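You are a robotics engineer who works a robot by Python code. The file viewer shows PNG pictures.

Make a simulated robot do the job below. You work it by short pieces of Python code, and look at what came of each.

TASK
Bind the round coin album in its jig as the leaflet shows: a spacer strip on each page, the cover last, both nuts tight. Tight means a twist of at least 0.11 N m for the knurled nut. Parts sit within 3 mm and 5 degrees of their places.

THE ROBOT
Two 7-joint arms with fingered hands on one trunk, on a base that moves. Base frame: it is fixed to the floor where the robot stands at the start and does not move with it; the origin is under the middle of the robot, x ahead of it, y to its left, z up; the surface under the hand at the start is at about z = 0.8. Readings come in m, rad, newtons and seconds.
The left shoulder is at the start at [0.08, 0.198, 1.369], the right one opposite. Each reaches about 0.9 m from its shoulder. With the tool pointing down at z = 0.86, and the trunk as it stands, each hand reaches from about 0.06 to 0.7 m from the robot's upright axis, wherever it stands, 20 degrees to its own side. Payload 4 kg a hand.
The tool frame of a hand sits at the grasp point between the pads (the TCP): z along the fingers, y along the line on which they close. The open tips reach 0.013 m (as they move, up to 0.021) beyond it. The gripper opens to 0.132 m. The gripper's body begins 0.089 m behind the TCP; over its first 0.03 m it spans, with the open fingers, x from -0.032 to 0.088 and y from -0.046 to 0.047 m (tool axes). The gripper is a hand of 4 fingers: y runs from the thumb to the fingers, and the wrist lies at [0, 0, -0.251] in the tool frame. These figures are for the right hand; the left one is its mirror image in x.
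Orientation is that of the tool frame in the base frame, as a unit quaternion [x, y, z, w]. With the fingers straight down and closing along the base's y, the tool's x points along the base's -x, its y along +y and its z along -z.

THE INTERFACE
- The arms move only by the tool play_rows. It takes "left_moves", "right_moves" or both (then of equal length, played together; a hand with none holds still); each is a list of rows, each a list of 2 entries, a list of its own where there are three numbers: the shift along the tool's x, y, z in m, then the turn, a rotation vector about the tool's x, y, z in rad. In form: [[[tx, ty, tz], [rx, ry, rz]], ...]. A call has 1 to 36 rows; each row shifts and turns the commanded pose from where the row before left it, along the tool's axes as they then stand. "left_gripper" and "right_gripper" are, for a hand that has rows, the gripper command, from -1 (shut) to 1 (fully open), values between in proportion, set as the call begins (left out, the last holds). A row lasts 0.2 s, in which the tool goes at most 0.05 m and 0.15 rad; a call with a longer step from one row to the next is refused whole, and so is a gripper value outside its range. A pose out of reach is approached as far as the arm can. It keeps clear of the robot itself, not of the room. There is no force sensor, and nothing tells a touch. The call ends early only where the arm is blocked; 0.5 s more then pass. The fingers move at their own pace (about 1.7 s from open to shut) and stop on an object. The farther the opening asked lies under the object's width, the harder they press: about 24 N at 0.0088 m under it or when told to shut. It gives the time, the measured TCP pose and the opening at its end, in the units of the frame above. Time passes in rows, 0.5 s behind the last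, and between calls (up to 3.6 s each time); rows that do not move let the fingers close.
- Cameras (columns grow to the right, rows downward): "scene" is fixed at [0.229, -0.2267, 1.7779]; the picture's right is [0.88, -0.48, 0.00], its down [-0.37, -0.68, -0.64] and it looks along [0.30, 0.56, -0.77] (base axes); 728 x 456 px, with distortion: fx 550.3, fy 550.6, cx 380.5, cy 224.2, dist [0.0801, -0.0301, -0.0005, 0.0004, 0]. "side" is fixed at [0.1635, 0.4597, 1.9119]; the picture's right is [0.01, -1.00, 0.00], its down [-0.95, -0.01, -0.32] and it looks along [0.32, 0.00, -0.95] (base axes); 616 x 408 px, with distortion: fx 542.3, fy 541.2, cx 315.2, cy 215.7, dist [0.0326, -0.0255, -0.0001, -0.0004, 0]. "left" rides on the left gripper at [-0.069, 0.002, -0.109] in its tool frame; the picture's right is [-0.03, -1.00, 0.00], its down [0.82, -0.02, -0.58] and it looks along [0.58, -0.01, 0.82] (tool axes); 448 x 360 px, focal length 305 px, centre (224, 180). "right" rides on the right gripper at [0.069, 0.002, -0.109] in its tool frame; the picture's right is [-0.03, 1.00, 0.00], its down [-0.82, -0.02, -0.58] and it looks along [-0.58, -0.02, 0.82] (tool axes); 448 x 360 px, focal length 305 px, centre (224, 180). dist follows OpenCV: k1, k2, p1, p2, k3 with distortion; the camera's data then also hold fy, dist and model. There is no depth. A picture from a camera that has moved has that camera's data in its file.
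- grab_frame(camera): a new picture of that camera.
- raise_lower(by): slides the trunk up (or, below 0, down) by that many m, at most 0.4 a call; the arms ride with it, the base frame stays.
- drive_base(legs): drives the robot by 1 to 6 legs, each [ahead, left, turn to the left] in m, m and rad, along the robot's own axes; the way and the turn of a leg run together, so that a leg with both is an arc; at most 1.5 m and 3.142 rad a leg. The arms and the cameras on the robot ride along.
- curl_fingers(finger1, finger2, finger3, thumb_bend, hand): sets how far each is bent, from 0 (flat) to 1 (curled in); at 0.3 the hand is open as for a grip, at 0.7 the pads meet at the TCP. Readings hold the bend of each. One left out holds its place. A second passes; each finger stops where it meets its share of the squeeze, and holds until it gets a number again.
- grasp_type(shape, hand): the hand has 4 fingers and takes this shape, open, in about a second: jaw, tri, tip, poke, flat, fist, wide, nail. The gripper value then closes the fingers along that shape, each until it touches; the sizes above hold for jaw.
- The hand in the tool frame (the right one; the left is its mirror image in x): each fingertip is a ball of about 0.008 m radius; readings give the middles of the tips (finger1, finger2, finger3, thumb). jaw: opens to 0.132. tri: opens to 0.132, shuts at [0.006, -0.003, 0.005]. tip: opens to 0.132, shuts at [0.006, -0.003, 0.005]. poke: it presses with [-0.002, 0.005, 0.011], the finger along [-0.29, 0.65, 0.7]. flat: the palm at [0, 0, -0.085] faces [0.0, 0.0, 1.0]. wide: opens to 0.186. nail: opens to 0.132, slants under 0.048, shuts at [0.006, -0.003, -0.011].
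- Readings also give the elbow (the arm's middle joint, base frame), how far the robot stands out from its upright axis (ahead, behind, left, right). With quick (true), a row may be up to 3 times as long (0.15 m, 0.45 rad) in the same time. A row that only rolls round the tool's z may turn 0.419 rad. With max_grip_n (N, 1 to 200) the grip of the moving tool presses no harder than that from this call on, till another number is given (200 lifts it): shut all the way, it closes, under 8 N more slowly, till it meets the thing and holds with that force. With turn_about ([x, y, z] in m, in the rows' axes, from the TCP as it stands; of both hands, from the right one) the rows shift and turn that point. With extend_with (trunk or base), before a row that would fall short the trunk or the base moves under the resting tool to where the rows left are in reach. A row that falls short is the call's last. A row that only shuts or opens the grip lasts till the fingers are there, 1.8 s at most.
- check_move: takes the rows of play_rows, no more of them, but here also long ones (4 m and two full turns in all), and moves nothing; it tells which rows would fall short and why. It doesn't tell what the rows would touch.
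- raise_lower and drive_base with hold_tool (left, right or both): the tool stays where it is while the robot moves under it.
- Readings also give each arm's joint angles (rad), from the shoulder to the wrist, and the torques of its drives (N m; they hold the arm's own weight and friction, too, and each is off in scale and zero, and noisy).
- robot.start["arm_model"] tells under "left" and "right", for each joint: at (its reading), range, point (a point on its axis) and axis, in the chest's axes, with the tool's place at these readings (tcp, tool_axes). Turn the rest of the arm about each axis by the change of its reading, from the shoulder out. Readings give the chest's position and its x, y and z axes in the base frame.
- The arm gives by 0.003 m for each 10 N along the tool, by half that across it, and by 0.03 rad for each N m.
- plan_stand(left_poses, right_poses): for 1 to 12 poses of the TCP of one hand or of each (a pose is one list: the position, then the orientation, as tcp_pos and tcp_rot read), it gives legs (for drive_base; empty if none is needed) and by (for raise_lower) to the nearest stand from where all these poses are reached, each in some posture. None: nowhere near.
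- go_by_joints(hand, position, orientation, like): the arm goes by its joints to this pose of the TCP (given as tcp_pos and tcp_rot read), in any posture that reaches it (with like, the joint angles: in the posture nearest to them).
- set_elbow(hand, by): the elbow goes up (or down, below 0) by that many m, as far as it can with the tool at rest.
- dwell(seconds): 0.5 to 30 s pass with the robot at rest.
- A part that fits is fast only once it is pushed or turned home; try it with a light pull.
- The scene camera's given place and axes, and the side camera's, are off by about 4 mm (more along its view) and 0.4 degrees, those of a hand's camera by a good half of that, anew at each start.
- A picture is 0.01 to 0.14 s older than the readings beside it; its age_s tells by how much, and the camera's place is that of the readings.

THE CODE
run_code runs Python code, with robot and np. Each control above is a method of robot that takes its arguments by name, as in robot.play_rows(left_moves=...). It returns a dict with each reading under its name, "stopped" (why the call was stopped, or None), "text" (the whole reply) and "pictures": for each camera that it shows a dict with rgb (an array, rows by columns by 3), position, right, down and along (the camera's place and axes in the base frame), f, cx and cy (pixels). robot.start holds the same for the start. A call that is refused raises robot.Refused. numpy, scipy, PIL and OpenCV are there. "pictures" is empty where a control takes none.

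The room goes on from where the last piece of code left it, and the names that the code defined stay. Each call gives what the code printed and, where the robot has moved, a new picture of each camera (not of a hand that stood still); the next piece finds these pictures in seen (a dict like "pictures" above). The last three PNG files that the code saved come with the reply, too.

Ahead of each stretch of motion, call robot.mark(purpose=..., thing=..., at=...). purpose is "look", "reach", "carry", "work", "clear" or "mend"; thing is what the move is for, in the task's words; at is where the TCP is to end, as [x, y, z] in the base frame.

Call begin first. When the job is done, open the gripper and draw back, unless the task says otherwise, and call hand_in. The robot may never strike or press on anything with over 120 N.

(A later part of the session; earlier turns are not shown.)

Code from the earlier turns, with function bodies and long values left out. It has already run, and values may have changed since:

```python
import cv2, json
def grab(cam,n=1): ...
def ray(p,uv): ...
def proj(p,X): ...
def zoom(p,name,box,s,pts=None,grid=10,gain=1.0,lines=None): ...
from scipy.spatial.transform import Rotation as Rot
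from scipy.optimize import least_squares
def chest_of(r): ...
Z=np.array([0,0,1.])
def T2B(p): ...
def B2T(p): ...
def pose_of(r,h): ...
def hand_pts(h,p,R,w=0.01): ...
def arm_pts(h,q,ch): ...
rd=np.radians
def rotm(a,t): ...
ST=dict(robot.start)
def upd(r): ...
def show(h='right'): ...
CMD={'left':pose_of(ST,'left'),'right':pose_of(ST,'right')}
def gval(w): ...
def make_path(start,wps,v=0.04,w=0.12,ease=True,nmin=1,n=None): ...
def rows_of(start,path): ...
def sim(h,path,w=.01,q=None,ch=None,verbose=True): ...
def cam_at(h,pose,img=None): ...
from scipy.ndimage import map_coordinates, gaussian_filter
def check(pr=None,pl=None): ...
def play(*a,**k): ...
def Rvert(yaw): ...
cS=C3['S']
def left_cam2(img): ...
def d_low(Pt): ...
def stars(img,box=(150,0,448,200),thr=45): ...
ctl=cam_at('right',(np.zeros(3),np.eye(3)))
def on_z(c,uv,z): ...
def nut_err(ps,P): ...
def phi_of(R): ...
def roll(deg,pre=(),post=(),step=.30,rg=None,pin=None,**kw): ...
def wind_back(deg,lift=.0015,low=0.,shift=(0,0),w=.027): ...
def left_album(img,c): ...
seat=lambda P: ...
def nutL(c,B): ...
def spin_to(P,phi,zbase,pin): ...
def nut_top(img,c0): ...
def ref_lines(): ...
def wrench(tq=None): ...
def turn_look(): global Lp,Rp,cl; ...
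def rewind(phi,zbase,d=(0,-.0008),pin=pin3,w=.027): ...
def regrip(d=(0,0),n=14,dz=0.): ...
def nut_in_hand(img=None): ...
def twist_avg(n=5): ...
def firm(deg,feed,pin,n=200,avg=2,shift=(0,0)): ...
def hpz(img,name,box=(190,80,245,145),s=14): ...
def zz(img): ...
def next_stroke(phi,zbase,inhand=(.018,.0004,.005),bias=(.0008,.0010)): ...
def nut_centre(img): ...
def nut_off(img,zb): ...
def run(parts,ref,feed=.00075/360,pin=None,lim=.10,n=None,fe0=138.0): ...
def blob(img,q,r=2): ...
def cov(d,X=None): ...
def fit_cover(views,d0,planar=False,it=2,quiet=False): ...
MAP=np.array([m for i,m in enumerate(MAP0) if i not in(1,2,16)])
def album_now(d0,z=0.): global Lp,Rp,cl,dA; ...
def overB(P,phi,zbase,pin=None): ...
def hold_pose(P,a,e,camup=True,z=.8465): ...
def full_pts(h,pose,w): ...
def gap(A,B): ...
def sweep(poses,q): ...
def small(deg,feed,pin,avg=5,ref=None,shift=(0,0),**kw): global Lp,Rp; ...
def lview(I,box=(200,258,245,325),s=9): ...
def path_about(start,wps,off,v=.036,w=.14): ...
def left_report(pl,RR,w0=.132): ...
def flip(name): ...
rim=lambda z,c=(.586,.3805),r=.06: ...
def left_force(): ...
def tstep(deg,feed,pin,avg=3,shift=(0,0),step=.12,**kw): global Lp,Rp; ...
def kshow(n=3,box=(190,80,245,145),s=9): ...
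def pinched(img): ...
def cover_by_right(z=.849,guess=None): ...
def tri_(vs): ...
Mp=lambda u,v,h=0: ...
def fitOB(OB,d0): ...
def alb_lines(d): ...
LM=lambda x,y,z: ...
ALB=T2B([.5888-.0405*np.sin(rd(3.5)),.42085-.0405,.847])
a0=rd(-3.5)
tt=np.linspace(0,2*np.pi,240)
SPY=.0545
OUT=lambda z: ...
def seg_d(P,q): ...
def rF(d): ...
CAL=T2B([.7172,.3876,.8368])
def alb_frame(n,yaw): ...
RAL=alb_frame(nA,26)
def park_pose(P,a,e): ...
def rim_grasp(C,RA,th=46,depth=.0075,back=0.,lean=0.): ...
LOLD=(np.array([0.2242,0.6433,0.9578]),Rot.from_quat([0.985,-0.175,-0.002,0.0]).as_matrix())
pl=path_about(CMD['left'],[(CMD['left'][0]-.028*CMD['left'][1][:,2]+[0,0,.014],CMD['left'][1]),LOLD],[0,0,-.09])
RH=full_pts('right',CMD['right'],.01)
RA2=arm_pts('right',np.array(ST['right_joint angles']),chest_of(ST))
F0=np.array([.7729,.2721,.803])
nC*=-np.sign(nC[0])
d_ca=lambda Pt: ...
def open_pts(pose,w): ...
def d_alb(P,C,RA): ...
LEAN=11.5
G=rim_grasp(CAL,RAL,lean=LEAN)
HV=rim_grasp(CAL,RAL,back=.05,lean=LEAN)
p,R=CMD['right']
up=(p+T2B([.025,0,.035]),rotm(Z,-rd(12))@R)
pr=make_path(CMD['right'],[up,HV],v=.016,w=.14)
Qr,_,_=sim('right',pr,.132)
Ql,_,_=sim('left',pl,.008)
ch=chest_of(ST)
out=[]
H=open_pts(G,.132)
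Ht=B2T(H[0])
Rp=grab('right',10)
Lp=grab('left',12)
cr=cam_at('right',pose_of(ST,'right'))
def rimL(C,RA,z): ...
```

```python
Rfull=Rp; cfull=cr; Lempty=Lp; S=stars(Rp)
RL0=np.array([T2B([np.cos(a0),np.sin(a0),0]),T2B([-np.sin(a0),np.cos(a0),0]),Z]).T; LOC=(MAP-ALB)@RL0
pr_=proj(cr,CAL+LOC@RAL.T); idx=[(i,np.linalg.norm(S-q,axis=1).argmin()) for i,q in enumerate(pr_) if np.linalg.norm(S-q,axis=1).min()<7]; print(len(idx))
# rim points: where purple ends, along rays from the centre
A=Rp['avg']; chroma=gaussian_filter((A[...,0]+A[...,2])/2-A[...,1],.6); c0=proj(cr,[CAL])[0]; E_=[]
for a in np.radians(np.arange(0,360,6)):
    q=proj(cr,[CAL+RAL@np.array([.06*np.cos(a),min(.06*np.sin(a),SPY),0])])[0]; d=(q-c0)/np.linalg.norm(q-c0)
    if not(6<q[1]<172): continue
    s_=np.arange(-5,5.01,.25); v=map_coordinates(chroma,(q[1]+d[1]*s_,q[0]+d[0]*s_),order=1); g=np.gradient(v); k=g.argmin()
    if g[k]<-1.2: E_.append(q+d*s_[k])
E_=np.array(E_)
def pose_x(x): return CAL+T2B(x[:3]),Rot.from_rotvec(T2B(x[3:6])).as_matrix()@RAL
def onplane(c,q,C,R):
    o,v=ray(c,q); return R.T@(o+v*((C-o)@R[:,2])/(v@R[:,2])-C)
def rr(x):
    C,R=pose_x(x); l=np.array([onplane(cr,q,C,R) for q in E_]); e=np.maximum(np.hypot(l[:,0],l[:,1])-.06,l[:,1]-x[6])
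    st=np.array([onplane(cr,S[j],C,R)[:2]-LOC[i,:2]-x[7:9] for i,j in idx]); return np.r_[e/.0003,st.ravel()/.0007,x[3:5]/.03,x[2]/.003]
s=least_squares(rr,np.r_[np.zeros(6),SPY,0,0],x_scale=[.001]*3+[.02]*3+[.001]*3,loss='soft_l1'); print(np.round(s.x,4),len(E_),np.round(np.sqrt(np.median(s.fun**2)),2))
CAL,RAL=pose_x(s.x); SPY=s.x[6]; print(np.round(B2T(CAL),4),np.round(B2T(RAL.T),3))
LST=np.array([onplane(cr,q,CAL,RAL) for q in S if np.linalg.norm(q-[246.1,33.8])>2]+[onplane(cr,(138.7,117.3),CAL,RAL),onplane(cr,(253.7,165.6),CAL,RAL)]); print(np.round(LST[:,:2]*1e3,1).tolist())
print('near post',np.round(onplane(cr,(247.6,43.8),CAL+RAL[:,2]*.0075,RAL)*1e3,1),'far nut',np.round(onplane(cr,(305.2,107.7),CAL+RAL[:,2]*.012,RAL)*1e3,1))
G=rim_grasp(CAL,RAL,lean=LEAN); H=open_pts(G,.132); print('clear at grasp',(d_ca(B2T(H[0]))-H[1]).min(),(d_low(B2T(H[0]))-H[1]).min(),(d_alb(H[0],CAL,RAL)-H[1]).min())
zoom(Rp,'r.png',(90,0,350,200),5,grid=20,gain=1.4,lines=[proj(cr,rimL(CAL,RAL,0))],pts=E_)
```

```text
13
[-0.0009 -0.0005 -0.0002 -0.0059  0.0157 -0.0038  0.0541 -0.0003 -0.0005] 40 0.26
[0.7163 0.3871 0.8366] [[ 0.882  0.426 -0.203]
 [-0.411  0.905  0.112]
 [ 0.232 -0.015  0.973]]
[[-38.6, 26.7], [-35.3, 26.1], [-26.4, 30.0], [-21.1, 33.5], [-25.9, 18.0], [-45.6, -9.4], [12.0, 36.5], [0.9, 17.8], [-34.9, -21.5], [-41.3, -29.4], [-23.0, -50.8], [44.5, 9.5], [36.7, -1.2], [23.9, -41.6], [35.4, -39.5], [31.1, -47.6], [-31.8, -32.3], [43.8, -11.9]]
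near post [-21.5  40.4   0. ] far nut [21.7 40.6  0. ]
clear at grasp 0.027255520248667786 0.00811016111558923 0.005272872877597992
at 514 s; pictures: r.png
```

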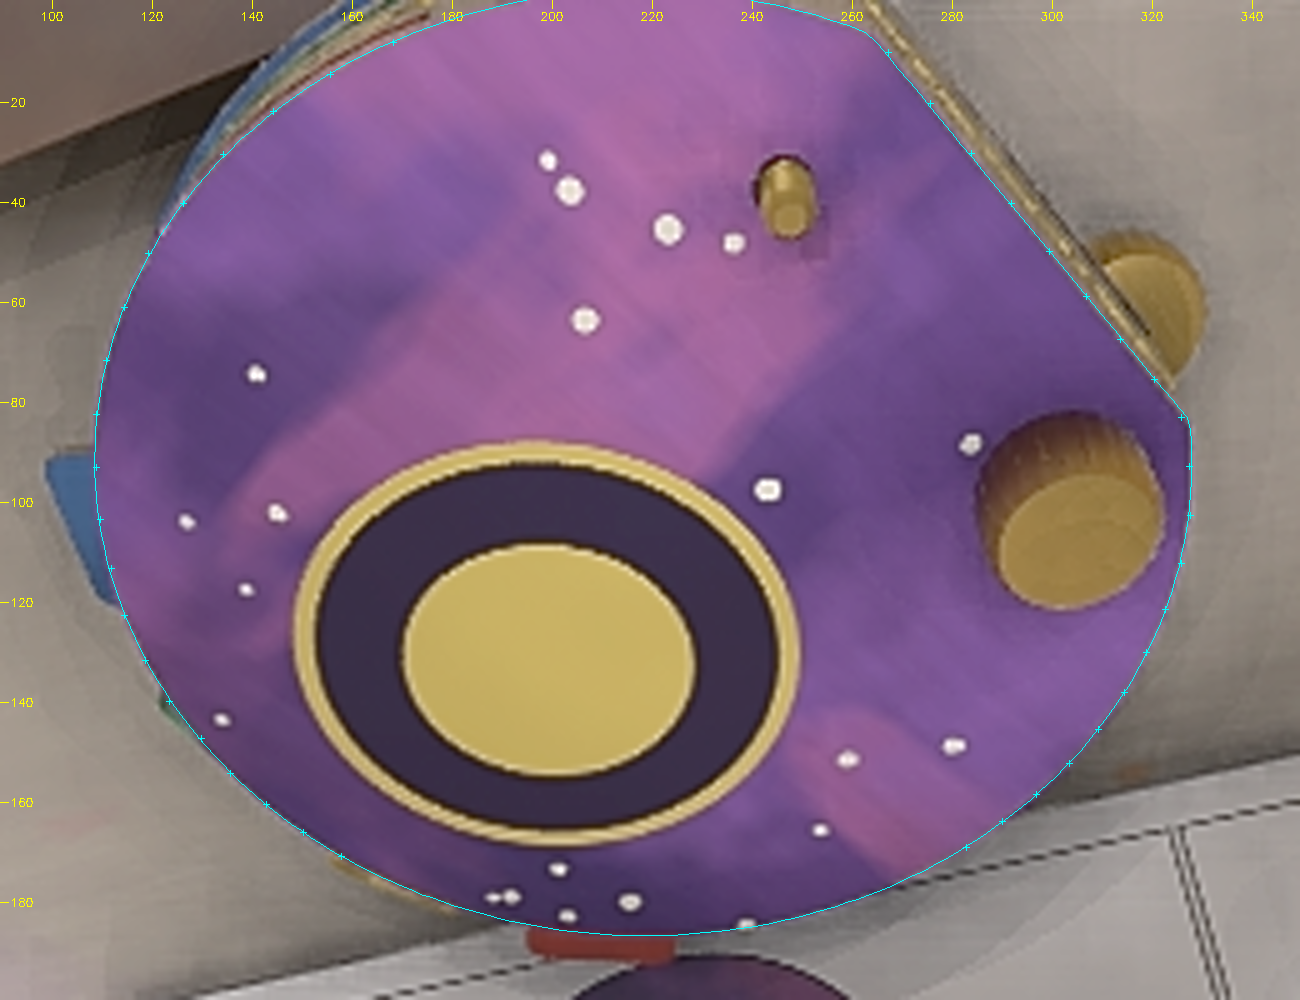

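```python
ERR=T2B([0.0002,.0004,.0034]); Gc=(G[0]-ERR,G[1]); pr=make_path(CMD['right'],[(Gc[0]-G[1][:,2]*.02,G[1]),Gc],v=.010)
if check(pr):
    robot.mark(purpose='mend',thing='coin album, back into its jig',at=Gc[0].tolist()); play(right=pr)
    Rp=grab('right',10); Lp=grab('left',12); show(); cr=cam_at('right',pose_of(ST,'right'))
def alb_in(cam,img,C0,R0,tol=8,prior=(.002,.02)):
    S=stars(img); P=proj(cam,C0+LST@R0.T); pr_=[(i,np.linalg.norm(S-q,axis=1).argmin()) for i,q in enumerate(P) if np.linalg.norm(S-q,axis=1).min()<tol and 0<q[1]<360]
    i=[a for a,b in pr_]; j=[b for a,b in pr_]; g=lambda x:(C0+x[:3],Rot.from_rotvec(x[3:]).as_matrix()@R0)
    s=least_squares(lambda x:np.r_[((proj(cam,g(x)[0]+LST[i]@g(x)[1].T)-S[j])/.4).ravel(),x[:3]/(prior[0]*3),x[3:]/prior[1]],np.zeros(6),x_scale=[.001]*3+[.02]*3,loss='soft_l1')
    print(len(i),'stars, rms px %.2f'%(.4*np.sqrt((s.fun[:-6]**2).mean())),'moved mm',np.round(B2T(s.x[:3])*1e3,1),'deg',np.round(np.degrees(B2T(s.x[3:])),1)); return g(s.x)
C1,R1_=alb_in(cr,Rp,CAL,RAL); p,R=pose_of(ST,'right'); tipsW=np.array(ST['right_fingertips'])@R.T+p; l=(tipsW-C1)@R1_
print('tips: radius, angle, depth',np.round(np.c_[np.hypot(l[:,0],l[:,1])*1e3,np.degrees(np.arctan2(l[:,1],l[:,0])),l[:,2]*1e3],1).tolist(),'centre in tool',np.round(R.T@(C1-p)*1e3,1))
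zoom(Rp,'r.png',(0,0,448,360),2,grid=20,gain=1.4); zoom(Lp,'l.png',(170,270,320,360),7,grid=10,gain=1.8)
```

```text
every row is in reach
right n 7 err mm [-0.7  2.2  4. ] mrad [-3. -1.  3.] w 0.1314 q [-0.18, 0.852, 0.262, 0.206, 0.469, -1.648, -0.225] t 515.7
right t 515.7 tcp [0.7139 0.3893 0.8349] z [-0.042 -0.052 -0.998] x [-0.949  0.316  0.024] w 0.1314 q [-0.18, 0.852, 0.262, 0.206, 0.469, -1.648, -0.225]
17 stars, rms px 0.09 moved mm [0.5 2.5 0.1] deg [ 0.  0. -0.]
tips: radius, angle, depth [[74.7, 60.8, -10.7], [75.5, 33.4, -3.9], [77.5, -121.2, -2.9], [77.6, -149.2, -10.0]] centre in tool [-2.7  1.1 -1.9]
at 516 s; pictures: scene, right, side, r.png, l.png
```

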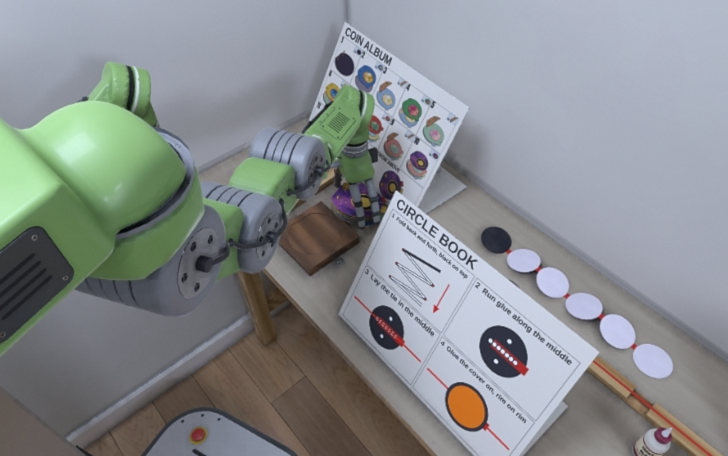

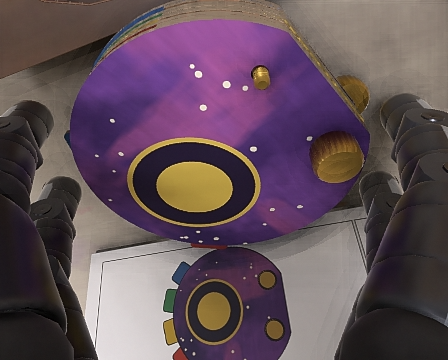

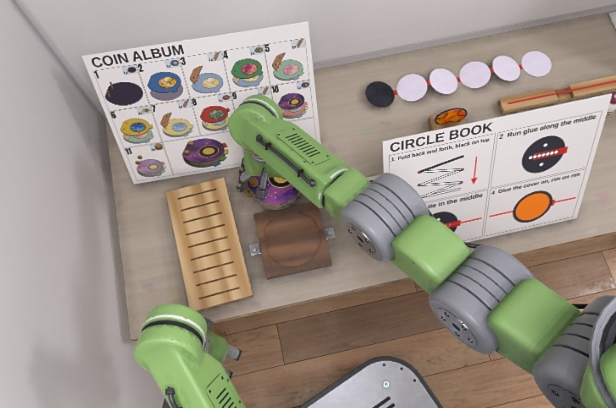

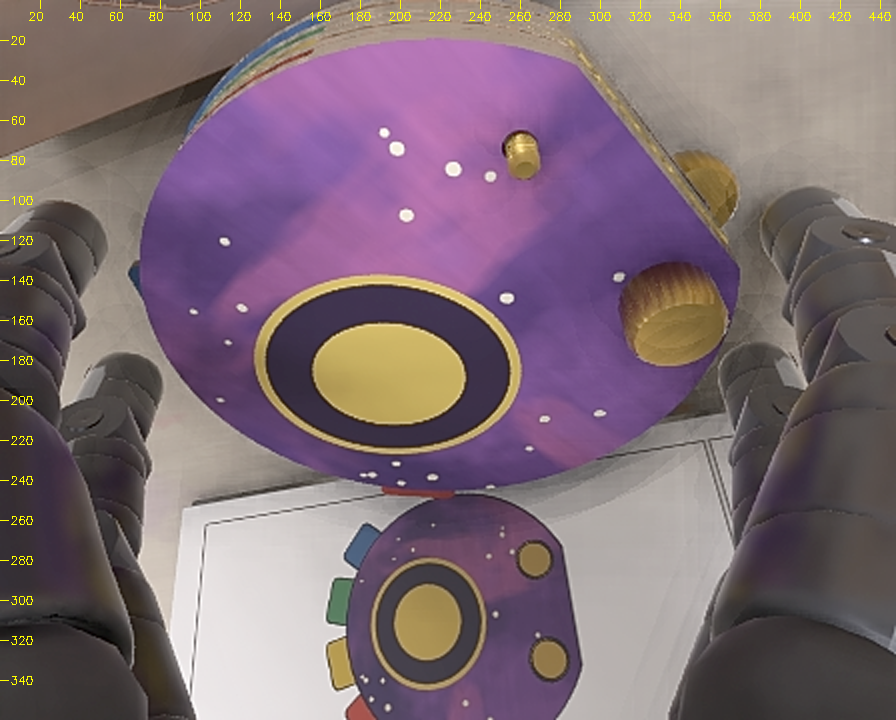

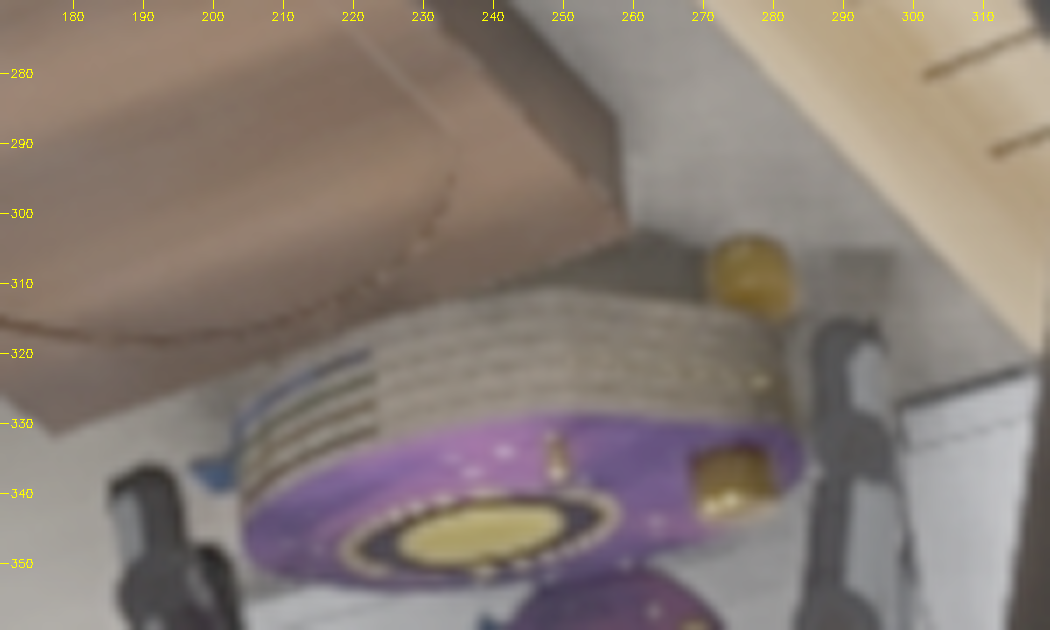

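```python
p,R=CMD['right']; tg=(p+R@np.array([-.001,.001,.0024]),R)
robot.mark(purpose='mend',thing='coin album, back into its jig',at=tg[0].tolist()); play(right=[tg]); play(right=[tg]*6,rg=-1,max_grip_n=12)
def in_hand(C0,R0,tol=10):
    global Rp,Lp,cr,AH
    Rp=grab('right',6); cr=cam_at('right',pose_of(ST,'right')); C,RA=alb_in(cr,Rp,C0,R0,tol=tol); p,R=pose_of(ST,'right'); l=(np.array(ST['right_fingertips'])@R.T+p-C)@RA
    print('tips: radius, angle, depth',np.round(np.c_[np.hypot(l[:,0],l[:,1])*1e3,np.degrees(np.arctan2(l[:,1],l[:,0])),l[:,2]*1e3],1).tolist()); AH=(R.T@(C-p),R.T@RA); print('centre in tool',np.round(AH[0]*1e3,1),'normal',np.round(AH[1][:,2],3),'x',np.round(AH[1][:,0],3)); return C,RA
C2,R2_=in_hand(C1,R1_); Lp=grab('left',10)
zoom(Rp,'r.png',(0,0,448,360),2,grid=20,gain=1.4); zoom(Lp,'l.png',(170,270,320,360),7,grid=10,gain=1.8)
```

```text
right n 1 err mm [0.6 0.9 3.8] mrad [-3. -1.  3.] w 0.1314 q [-0.18, 0.867, 0.236, 0.213, 0.469, -1.646, -0.225] t 516.3
right n 6 err mm [-0.6  1.2  4.6] mrad [-2.  1.  3.] w 0.1065 q [-0.18, 0.873, 0.232, 0.211, 0.471, -1.646, -0.227] t 518.5
5 stars, rms px 2.79 moved mm [-2.5  0.4  6.4] deg [10.6 -1.6 -1.6]
tips: radius, angle, depth [[56.3, 57.5, -29.6], [63.3, 25.0, -20.9], [69.5, -116.1, 4.4], [68.1, -146.4, -6.5]]
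centre in tool [  1.5   0.2 -10.1] normal [-0.23  -0.188 -0.955] x [-0.719  0.694  0.037]
at 519 s; pictures: scene, right, side, r.png, l.png
```

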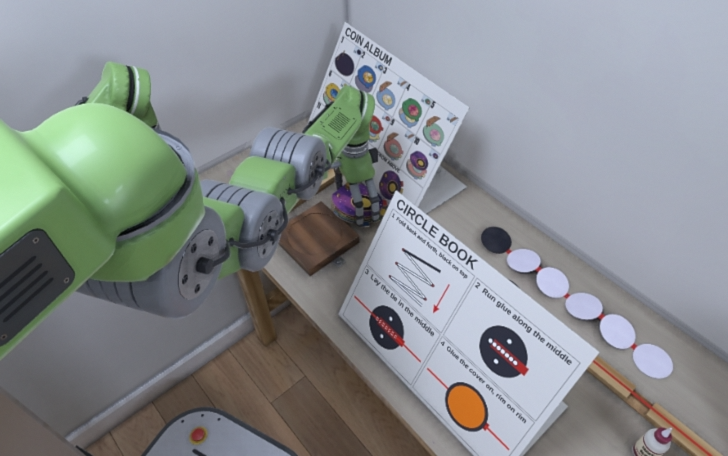

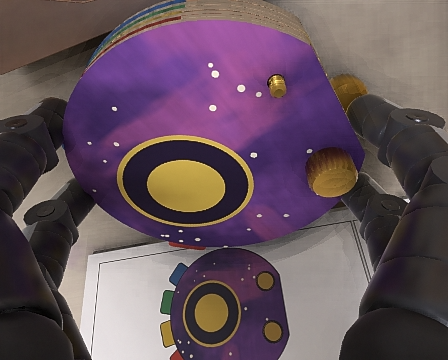

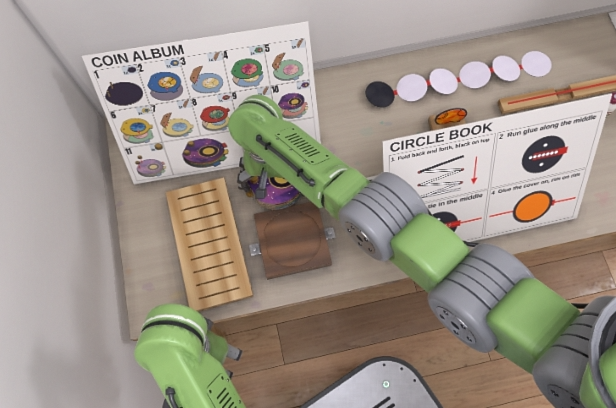

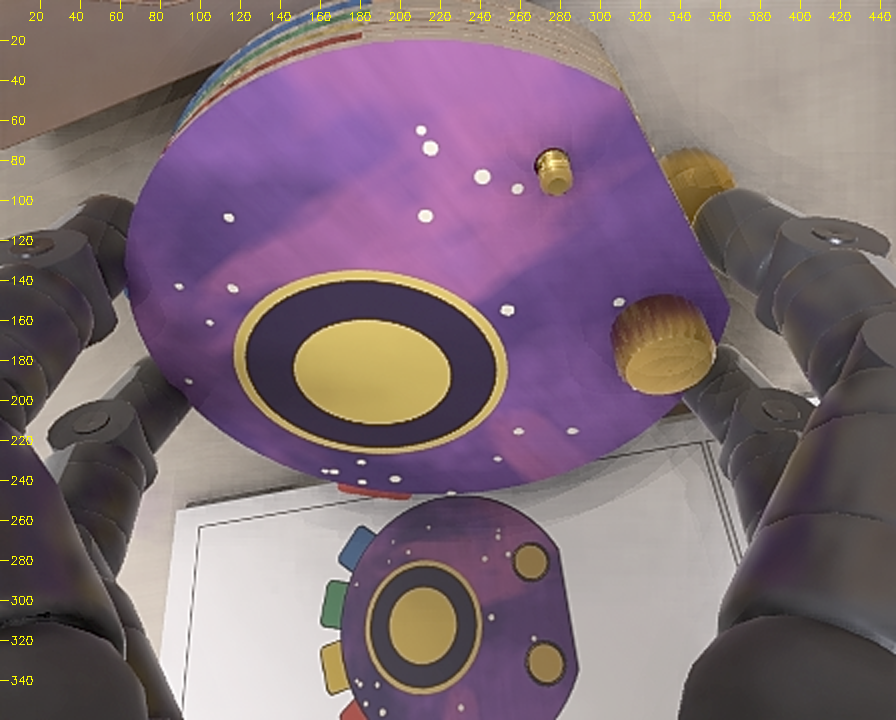

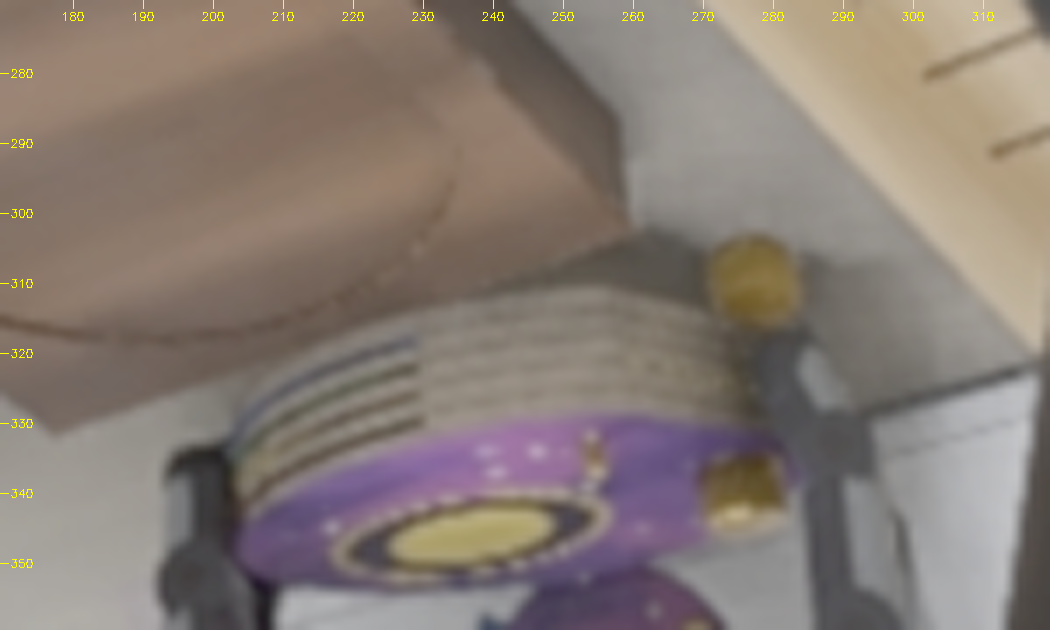

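```python
def best_guess(cam,img,C0,R0):
    S=stars(img); best=None
    for a in np.radians(np.arange(-24,25,1.5)):
        Rr=R0@Rot.from_rotvec([0,0,a]).as_matrix()
        for dx in np.arange(-.006,.0061,.002):
            for dy in np.arange(-.006,.0061,.002):
                C=C0+R0@np.array([dx,dy,0]); P=proj(cam,C+LST@Rr.T); sc=np.minimum(np.linalg.norm(S[:,None]-P[None],axis=2).min(1),8).sum()
                if best is None or sc<best[0]: best=(sc,C,Rr)
    return best[1:]
Rp=grab('right',4); Cg,Rg_=best_guess(cr,Rp,C1,R1_); C2,R2_=in_hand(Cg,Rg_,tol=7); print(np.round(B2T(C2),4),np.round(B2T(R2_.T),3),ST['right_fingertips'])
```

```text
17 stars, rms px 0.10 moved mm [-0.2 -0.   0.2] deg [-0.4  0.5 -0.1]
tips: radius, angle, depth [[62.9, 71.8, -12.6], [65.1, 40.9, -4.2], [66.9, -109.8, -3.6], [66.4, -141.4, -13.4]]
centre in tool [-2.4 -0.5 -3.7] normal [-0.206  0.005 -0.979] x [-0.804  0.569  0.172]
[0.7175 0.3877 0.8367] [[ 0.934  0.276 -0.228]
 [-0.266  0.961  0.075]
 [ 0.24  -0.009  0.971]] [[0.0177, 0.0598, 0.0053], [-0.0174, 0.0626, 0.0041], [-0.0185, -0.0652, 0.003], [0.019, -0.0641, 0.0051]]
at 519 s; pictures: none, as the robot has not moved
```

```python
def hand_for(C,RA,AH_=None):
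    a=AH_ or AH; R=RA@a[1].T; return C-R@a[0],R
def alb_of(pose,AH_=None):
    a=AH_ or AH; return pose[0]+pose[1]@a[0],pose[1]@a[1]
Cc,Rc=alb_of(CMD['right']); AH0=AH
W1=(Cc+T2B([-.003,0,.016]),rotm(T2B([0,1,0]),-rd(3))@Rc)
pr=make_path(CMD['right'],[hand_for(*W1)],v=.004)
if check(pr):
    robot.mark(purpose='mend',thing='coin album, back into its jig',at=pr[-1][0].tolist()); play(right=pr)
    C3,R3_=in_hand(*alb_of(pose_of(ST,'right'))); Lp=grab('left',10); print(np.round(B2T(C3),4),np.round(B2T(R3_.T),3))
    zoom(Lp,'l.png',(170,270,320,360),7,grid=10,gain=1.8)
```

```text
every row is in reach
right n 6 err mm [1.6 2.4 9. ] mrad [-1.  7.  4.] w 0.0521 q [-0.192, 0.686, 0.497, 0.232, 0.485, -1.726, -0.178] t 520.3
1 stars, rms px 0.00 moved mm [-1.1 -2.5 -0. ] deg [ 0.  -0.   0.1]
tips: radius, angle, depth [[35.0, 88.4, -10.7], [33.9, 25.1, -2.4], [29.0, -88.9, -3.9], [37.8, -154.7, -11.2]]
centre in tool [-2.1 -3.2 -3.6] normal [-0.206  0.005 -0.979] x [-0.804  0.57   0.172]
[0.7156 0.3864 0.857 ] [[ 0.943  0.279 -0.184]
 [-0.271  0.96   0.064]
 [ 0.195 -0.01   0.981]]
at 522 s; pictures: scene, right, side, l.png
```

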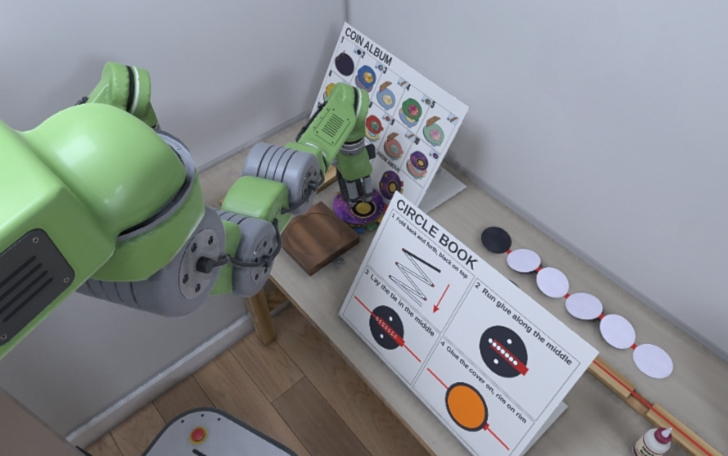

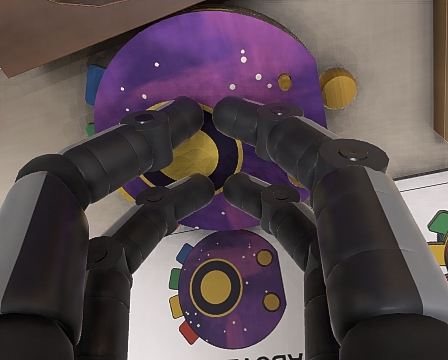

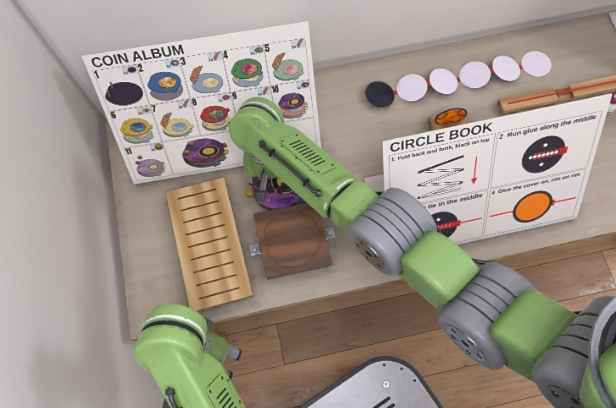

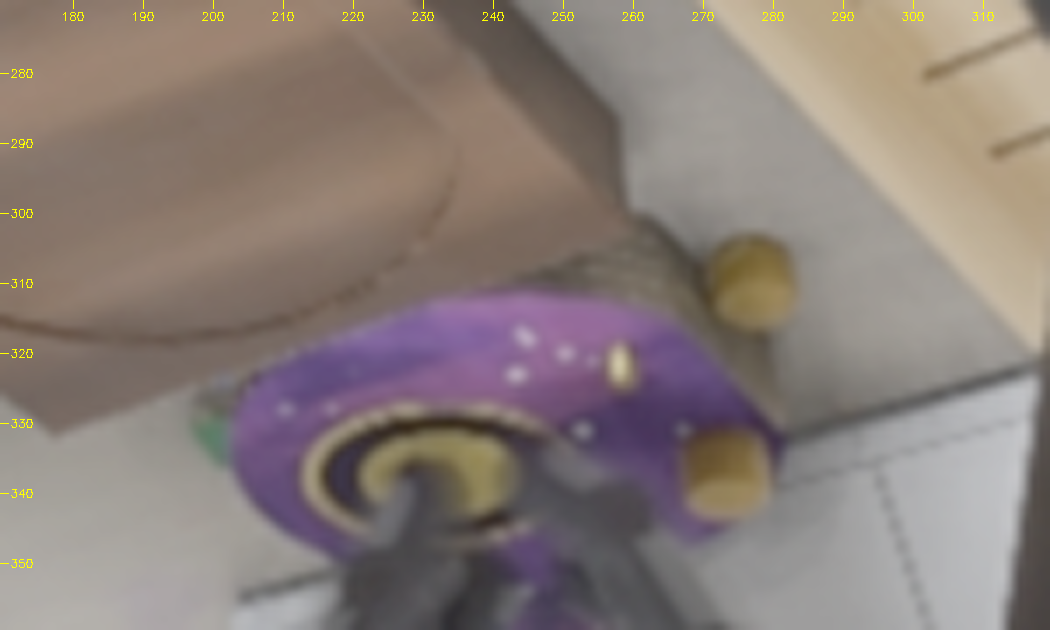

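```python
p,R=CMD['right']; Rv=Rvert(rd(-8)); tg=(p+[0,0,.004],Rv)
pr=make_path(CMD['right'],[tg],v=.002,w=.03,n=8); H=open_pts(tg,.132); print('clear',(d_ca(B2T(H[0]))-H[1]).min(),(d_low(B2T(H[0]))-H[1]).min())
if check(pr):
    robot.mark(purpose='mend',thing='coin album, back into its jig',at=tg[0].tolist()); play(right=pr,rg=1,max_grip_n=30)
    Rp=grab('right',8); Lp=grab('left',10); Sp=grab('scene',10); cr=cam_at('right',pose_of(ST,'right')); show()
    Cg,Rg_=best_guess(cr,Rp,T2B([.717,.385,.8258]),alb_frame(Z,3)); C4,R4_=alb_in(cr,Rp,Cg,Rg_); print(np.round(B2T(C4),4),np.round(B2T(R4_.T),3))
    zoom(Rp,'r.png',(0,0,448,300),3,grid=20,gain=1.4,lines=[proj(cr,rimL(C4,R4_,0))]); zoom(Lp,'l.png',(170,270,320,360),7,grid=10,gain=1.8); zoom(Sp,'s.png',(300,160,410,250),9,grid=10,gain=1.3)
```

```text
clear 0.04889537894648343 0.014088964565706921
every row is in reach
right n 8 err mm [1.2 1.3 3.9] mrad [-3.  5. -7.] w 0.1308 q [-0.169, 0.616, 0.553, 0.276, 0.538, -1.74, -0.379] t 523.7
right t 523.7 tcp [0.7142 0.3889 0.8522] z [-0.005 -0.003 -1.   ] x [-0.989  0.146  0.004] w 0.1308 q [-0.169, 0.616, 0.553, 0.276, 0.538, -1.74, -0.379]
4 stars, rms px 2.42 moved mm [ 1.1  1.  -0.8] deg [0.4 0.1 1.7]
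[0.7204 0.3801 0.825 ] [[ 0.889  0.458  0.002]
 [-0.458  0.889  0.007]
 [ 0.001 -0.007  1.   ]]
at 524 s; pictures: scene, right, side, r.png, l.png, s.png
```

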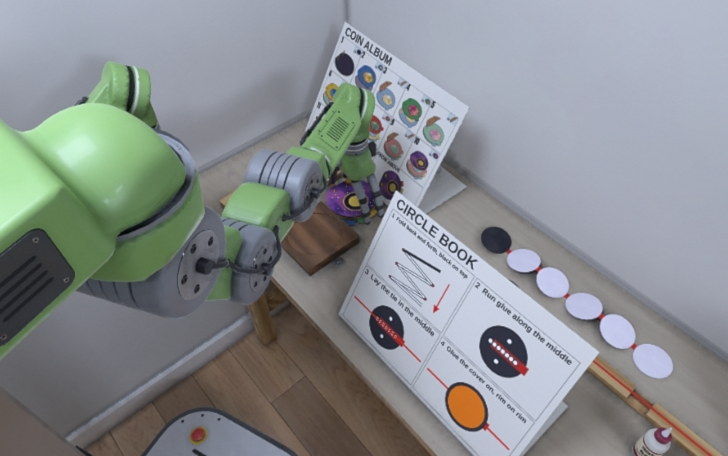

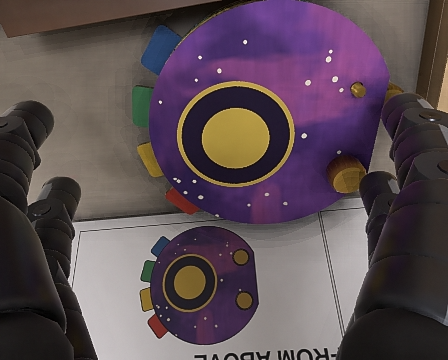

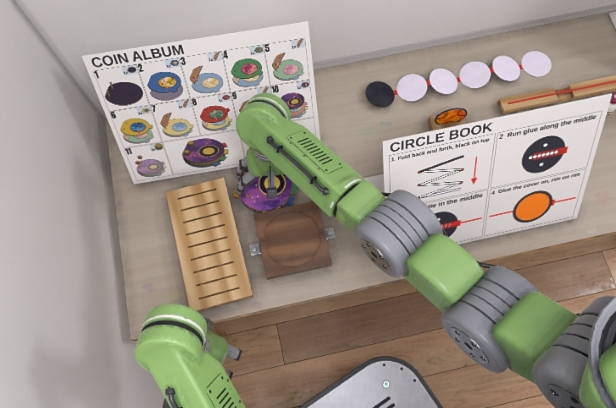

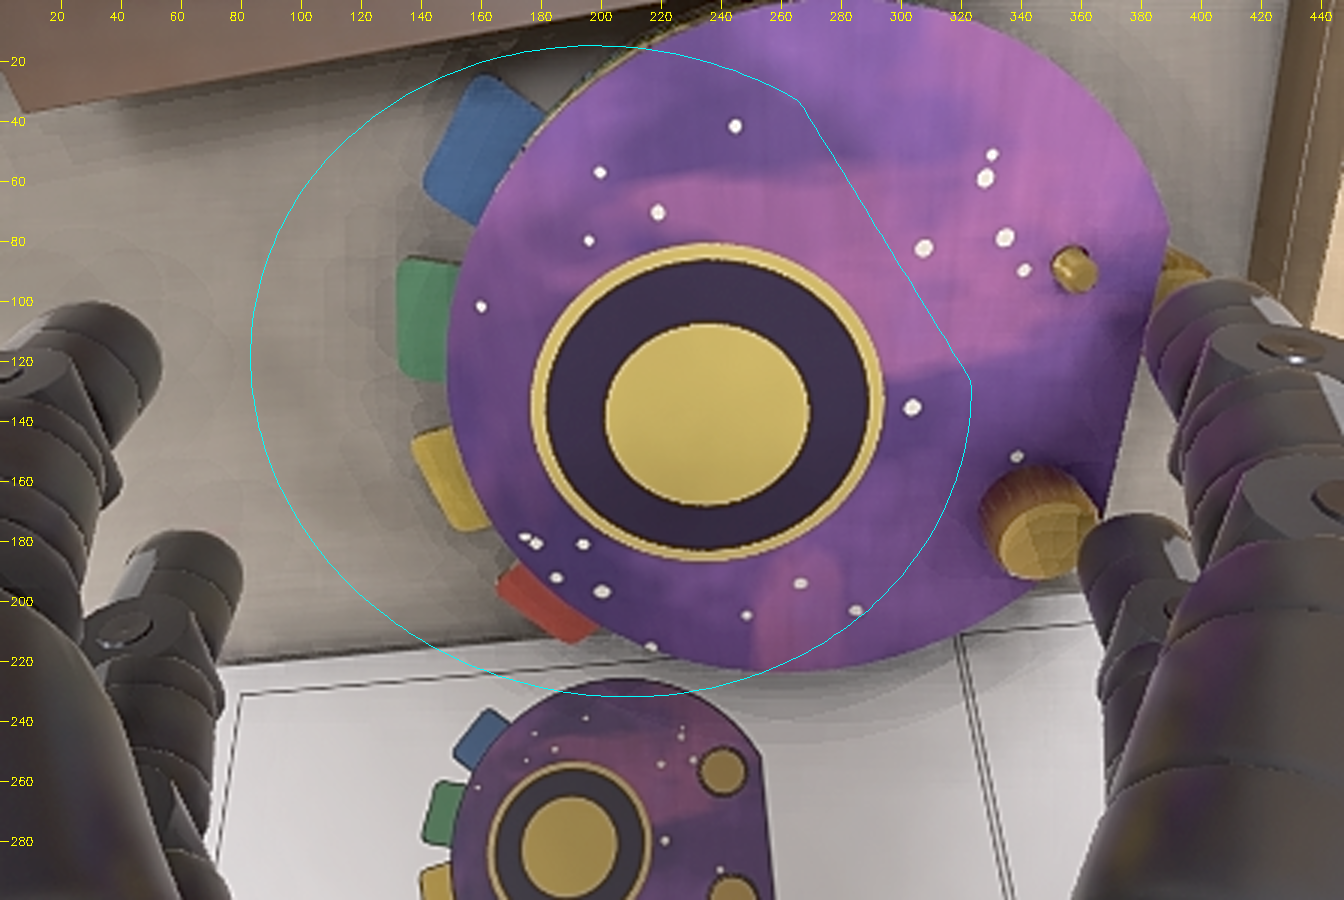

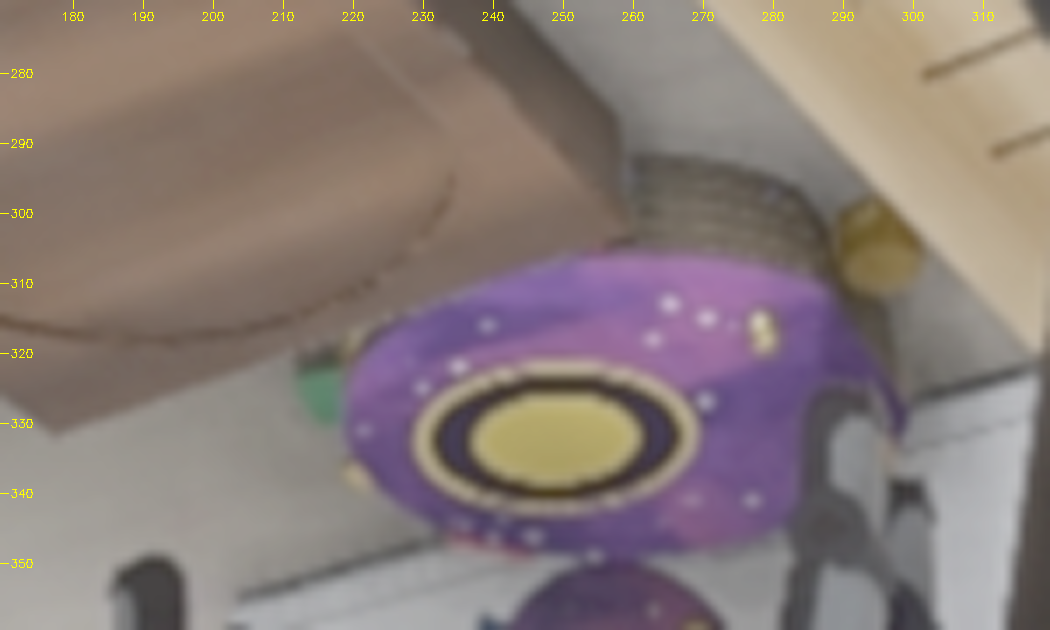

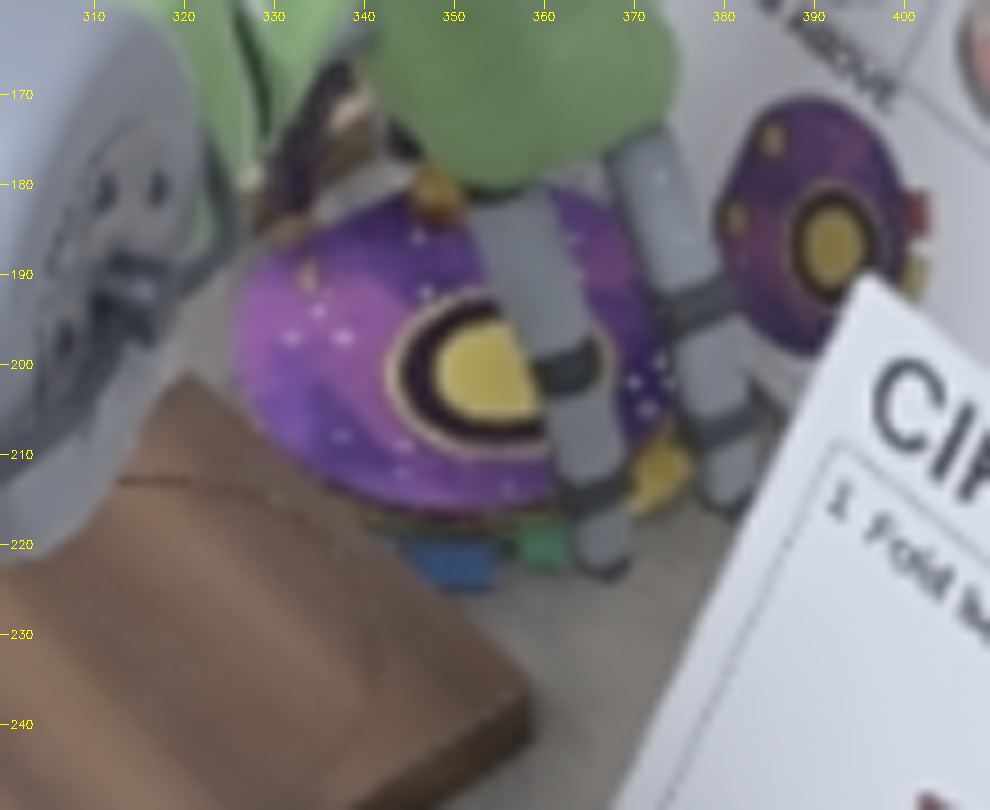

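```python
Cg,Rg_=best_guess(cr,Rp,T2B([.718,.413,.8258]),alb_frame(Z,-14)); C4,R4_=alb_in(cr,Rp,Cg,Rg_); print(np.round(B2T(C4),4),np.round(B2T(R4_.T),3),'yaw',np.degrees(np.arctan2(B2T(R4_[:,0])[1],B2T(R4_[:,0])[0])))
cl=left_cam2(Lp); print('nut1',np.round(B2T(on_z(cl,(295.3,307.6),.812)),4),np.round(B2T(on_z(cS,(331.5,184.6),.812)),4))
for nm,q,h in[('blue',(161,25),-.0204),('blue',(140.5,61),-.0204),('green',(133,85),-.0153),('green',(132,123),-.0153),('yellow',(137,147),-.0102),('yellow',(153,176),-.0102),('red',(165,196),-.0051),('red',(190,214),-.0051)]:
    l=onplane(cr,q,C4+R4_[:,2]*h,R4_); print(nm,'r %.1f angle %.1f'%(np.hypot(*l[:2])*1e3,np.degrees(np.arctan2(l[1],l[0]))))
def onx(q,x):
    o,v=ray(ctl,q); return o+v*(x-o[0])/v[0]
for nm,q in[('open f1 distal joint',(431,116)),('grasp f1',(417.5,118)),('grasp thumb',(17,124)),('w27 f1',(323,111)),('w27 f1 middle',(400,156)),('shut f1',(283,111))]:
    print(nm,np.round(onx(q,.0275)*1e3,1))
for nm,q in[('open f3',(42,209)),('grasp f2',(390,205)),('grasp f3',(44,210))]: print(nm,np.round(onx(q,-.0085)*1e3,1))
zoom(Rp,'r.png',(330,70,448,300),5,grid=10,gain=2.2); zoom(Lp,'l.png',(170,290,320,360),8,grid=10,gain=1.8)
```

```text
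18 stars, rms px 0.11 moved mm [ 0.7  0.7 -2.3] deg [-0.2  0.5  0.6]
[0.7207 0.4132 0.8235] [[ 0.997 -0.077 -0.008]
 [ 0.077  0.997 -0.004]
 [ 0.008  0.003  1.   ]] yaw -4.430167806994409
reg2 [ 0.21 -1.7 ] 1
nut1 [0.7176 0.477  0.812 ] [0.7166 0.4834 0.812 ]
blue r 70.7 angle -137.8
blue r 71.6 angle -121.4
green r 71.7 angle -112.4
green r 72.7 angle -95.5
yellow r 71.7 angle -85.8
yellow r 71.6 angle -69.3
red r 71.6 angle -59.0
red r 71.5 angle -42.9
open f1 distal joint [ 27.5  69.8 -18.5]
grasp f1 [ 27.5  64.8 -19.9]
grasp thumb [ 27.5 -64.  -18.5]
w27 f1 [ 27.5  36.9 -12.8]
w27 f1 middle [ 27.5  48.6 -42.9]
shut f1 [ 27.5  23.6 -12.1]
open f3 [ -8.5 -68.9 -18.8]
grasp f2 [ -8.5  66.7 -19.6]
grasp f3 [ -8.5 -67.8 -19.4]
at 524 s; pictures: r.png, l.png
```

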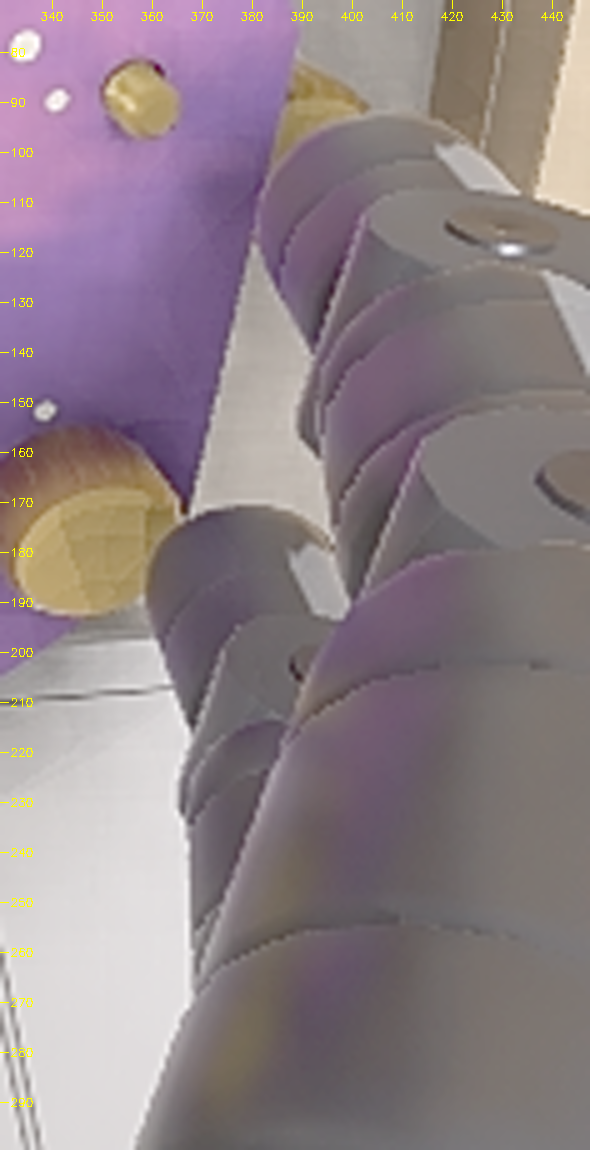

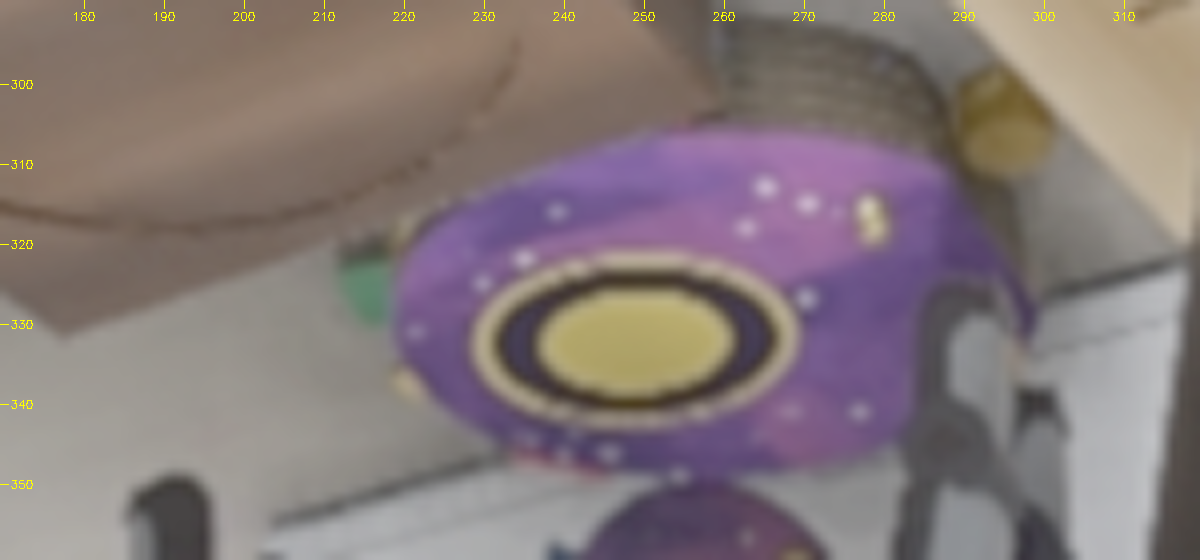

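```python
C4=np.r_[C4[:2],.825]; R4_=alb_frame(Z,-4.4)
Ph=C4+R4_@np.array([-.005,-.010,0]); Rd=Rvert(rd(-37.4)); print(np.round(B2T(Rd[:,1]),2))
p,R=CMD['right']; tg=(np.r_[Ph[:2]-T2B([.0005,.001,0])[:2],.866],Rd)
pr=make_path(CMD['right'],[(p+[0,0,.018],R),tg],v=.012,w=.12)
print('clear',min((d_ca(B2T(open_pts(x,.132)[0]))-open_pts(x,.132)[1]).min() for x in pr))
if check(pr):
    robot.mark(purpose='mend',thing='coin album, back into its jig',at=tg[0].tolist()); play(right=pr)
    upd(robot.curl_fingers(finger1=.54,finger2=.54,finger3=.54,thumb_bend=.54,hand='right')); print(ST['right_fingertips'],ST['right_bend'],ST['time']); show()
    Rp=grab('right',6); cr=cam_at('right',pose_of(ST,'right')); C5,R5_=alb_in(cr,Rp,C4,R4_); p,R=pose_of(ST,'right'); print(np.round((np.array(ST['right_fingertips'])@R.T+p-C5)@R5_*1e3,1)); TQR=np.array(ST['right_joint torques']); print(TQR)
```

```text
[0.61 0.79 0.  ]
clear 0.02831618653847024
every row is in reach
right n 7 err mm [-0.6  2.1  2.8] mrad [ 4.  0. -9.] w 0.1308 q [-0.192, 0.646, 0.595, 0.209, 0.541, -1.744, 0.159] t 525.5
[[0.0183, 0.0465, 0.0093], [-0.017, 0.0453, 0.0081], [-0.0179, -0.0466, 0.0085], [0.0198, -0.0428, 0.0078]] [0.46, 0.47, 0.46, 0.44] 526.7
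right t 526.7 tcp [0.7144 0.4048 0.869 ] z [-0.     0.004 -1.   ] x [-0.793  0.609  0.003] w 0.075 q [-0.192, 0.649, 0.592, 0.209, 0.541, -1.742, 0.155]
18 stars, rms px 0.09 moved mm [-1.   0.5 -2.2] deg [0.2 0.4 0.2]
[[  5.3  39.8  37. ]
 [ 34.1  19.4  38.4]
 [-15.6 -57.9  37.6]
 [-45.  -34.   38.1]]
[ 0.05 23.79 14.6   9.89 -0.08 -0.08  0.06]
at 527 s; pictures: scene, right, side
```

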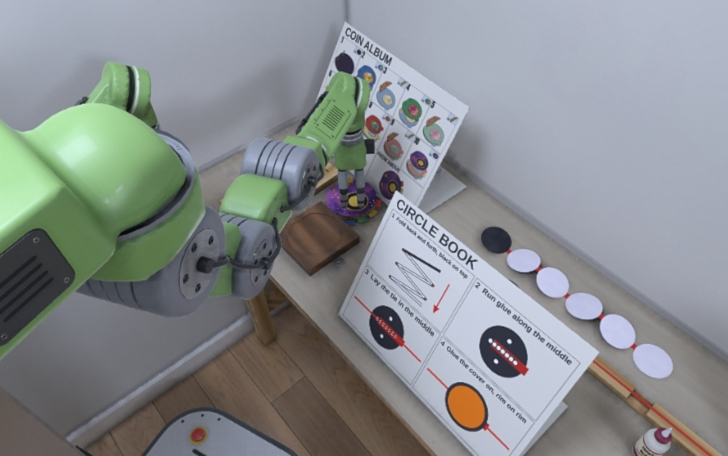

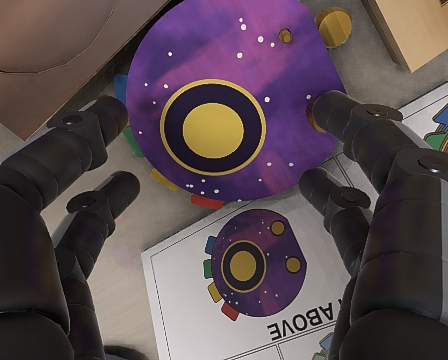

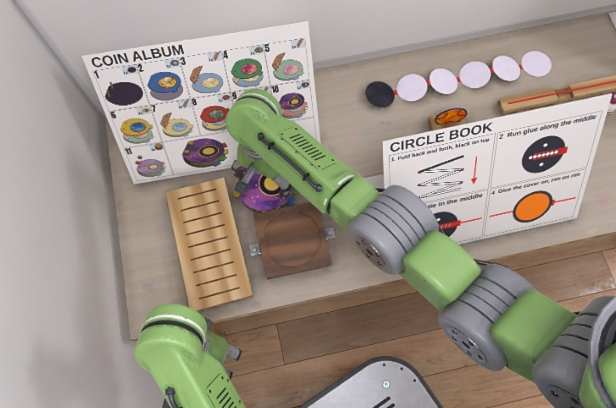

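```python
import inspect
Sp=grab('scene',4); Dp=grab('side',4); Rp=grab('right',4); Lp=grab('left',4)
from PIL import Image
def up(img,box,s):
    a=img['rgb'][box[1]:box[3],box[0]:box[2]]
    return cv2.resize(a,None,fx=s,fy=s,interpolation=cv2.INTER_CUBIC)
Image.fromarray(cv2.resize(Sp['rgb'],None,fx=2,fy=2,interpolation=cv2.INTER_CUBIC)).save('a.png')
Image.fromarray(cv2.resize(Dp['rgb'],None,fx=2,fy=2,interpolation=cv2.INTER_CUBIC)).save('b.png')
Image.fromarray(np.hstack([cv2.resize(x['rgb'],None,fx=2,fy=2,interpolation=cv2.INTER_CUBIC) for x in (Lp,Rp)])).save('c.png')
```

```text
at 527 s; pictures: a.png, b.png, c.png
```

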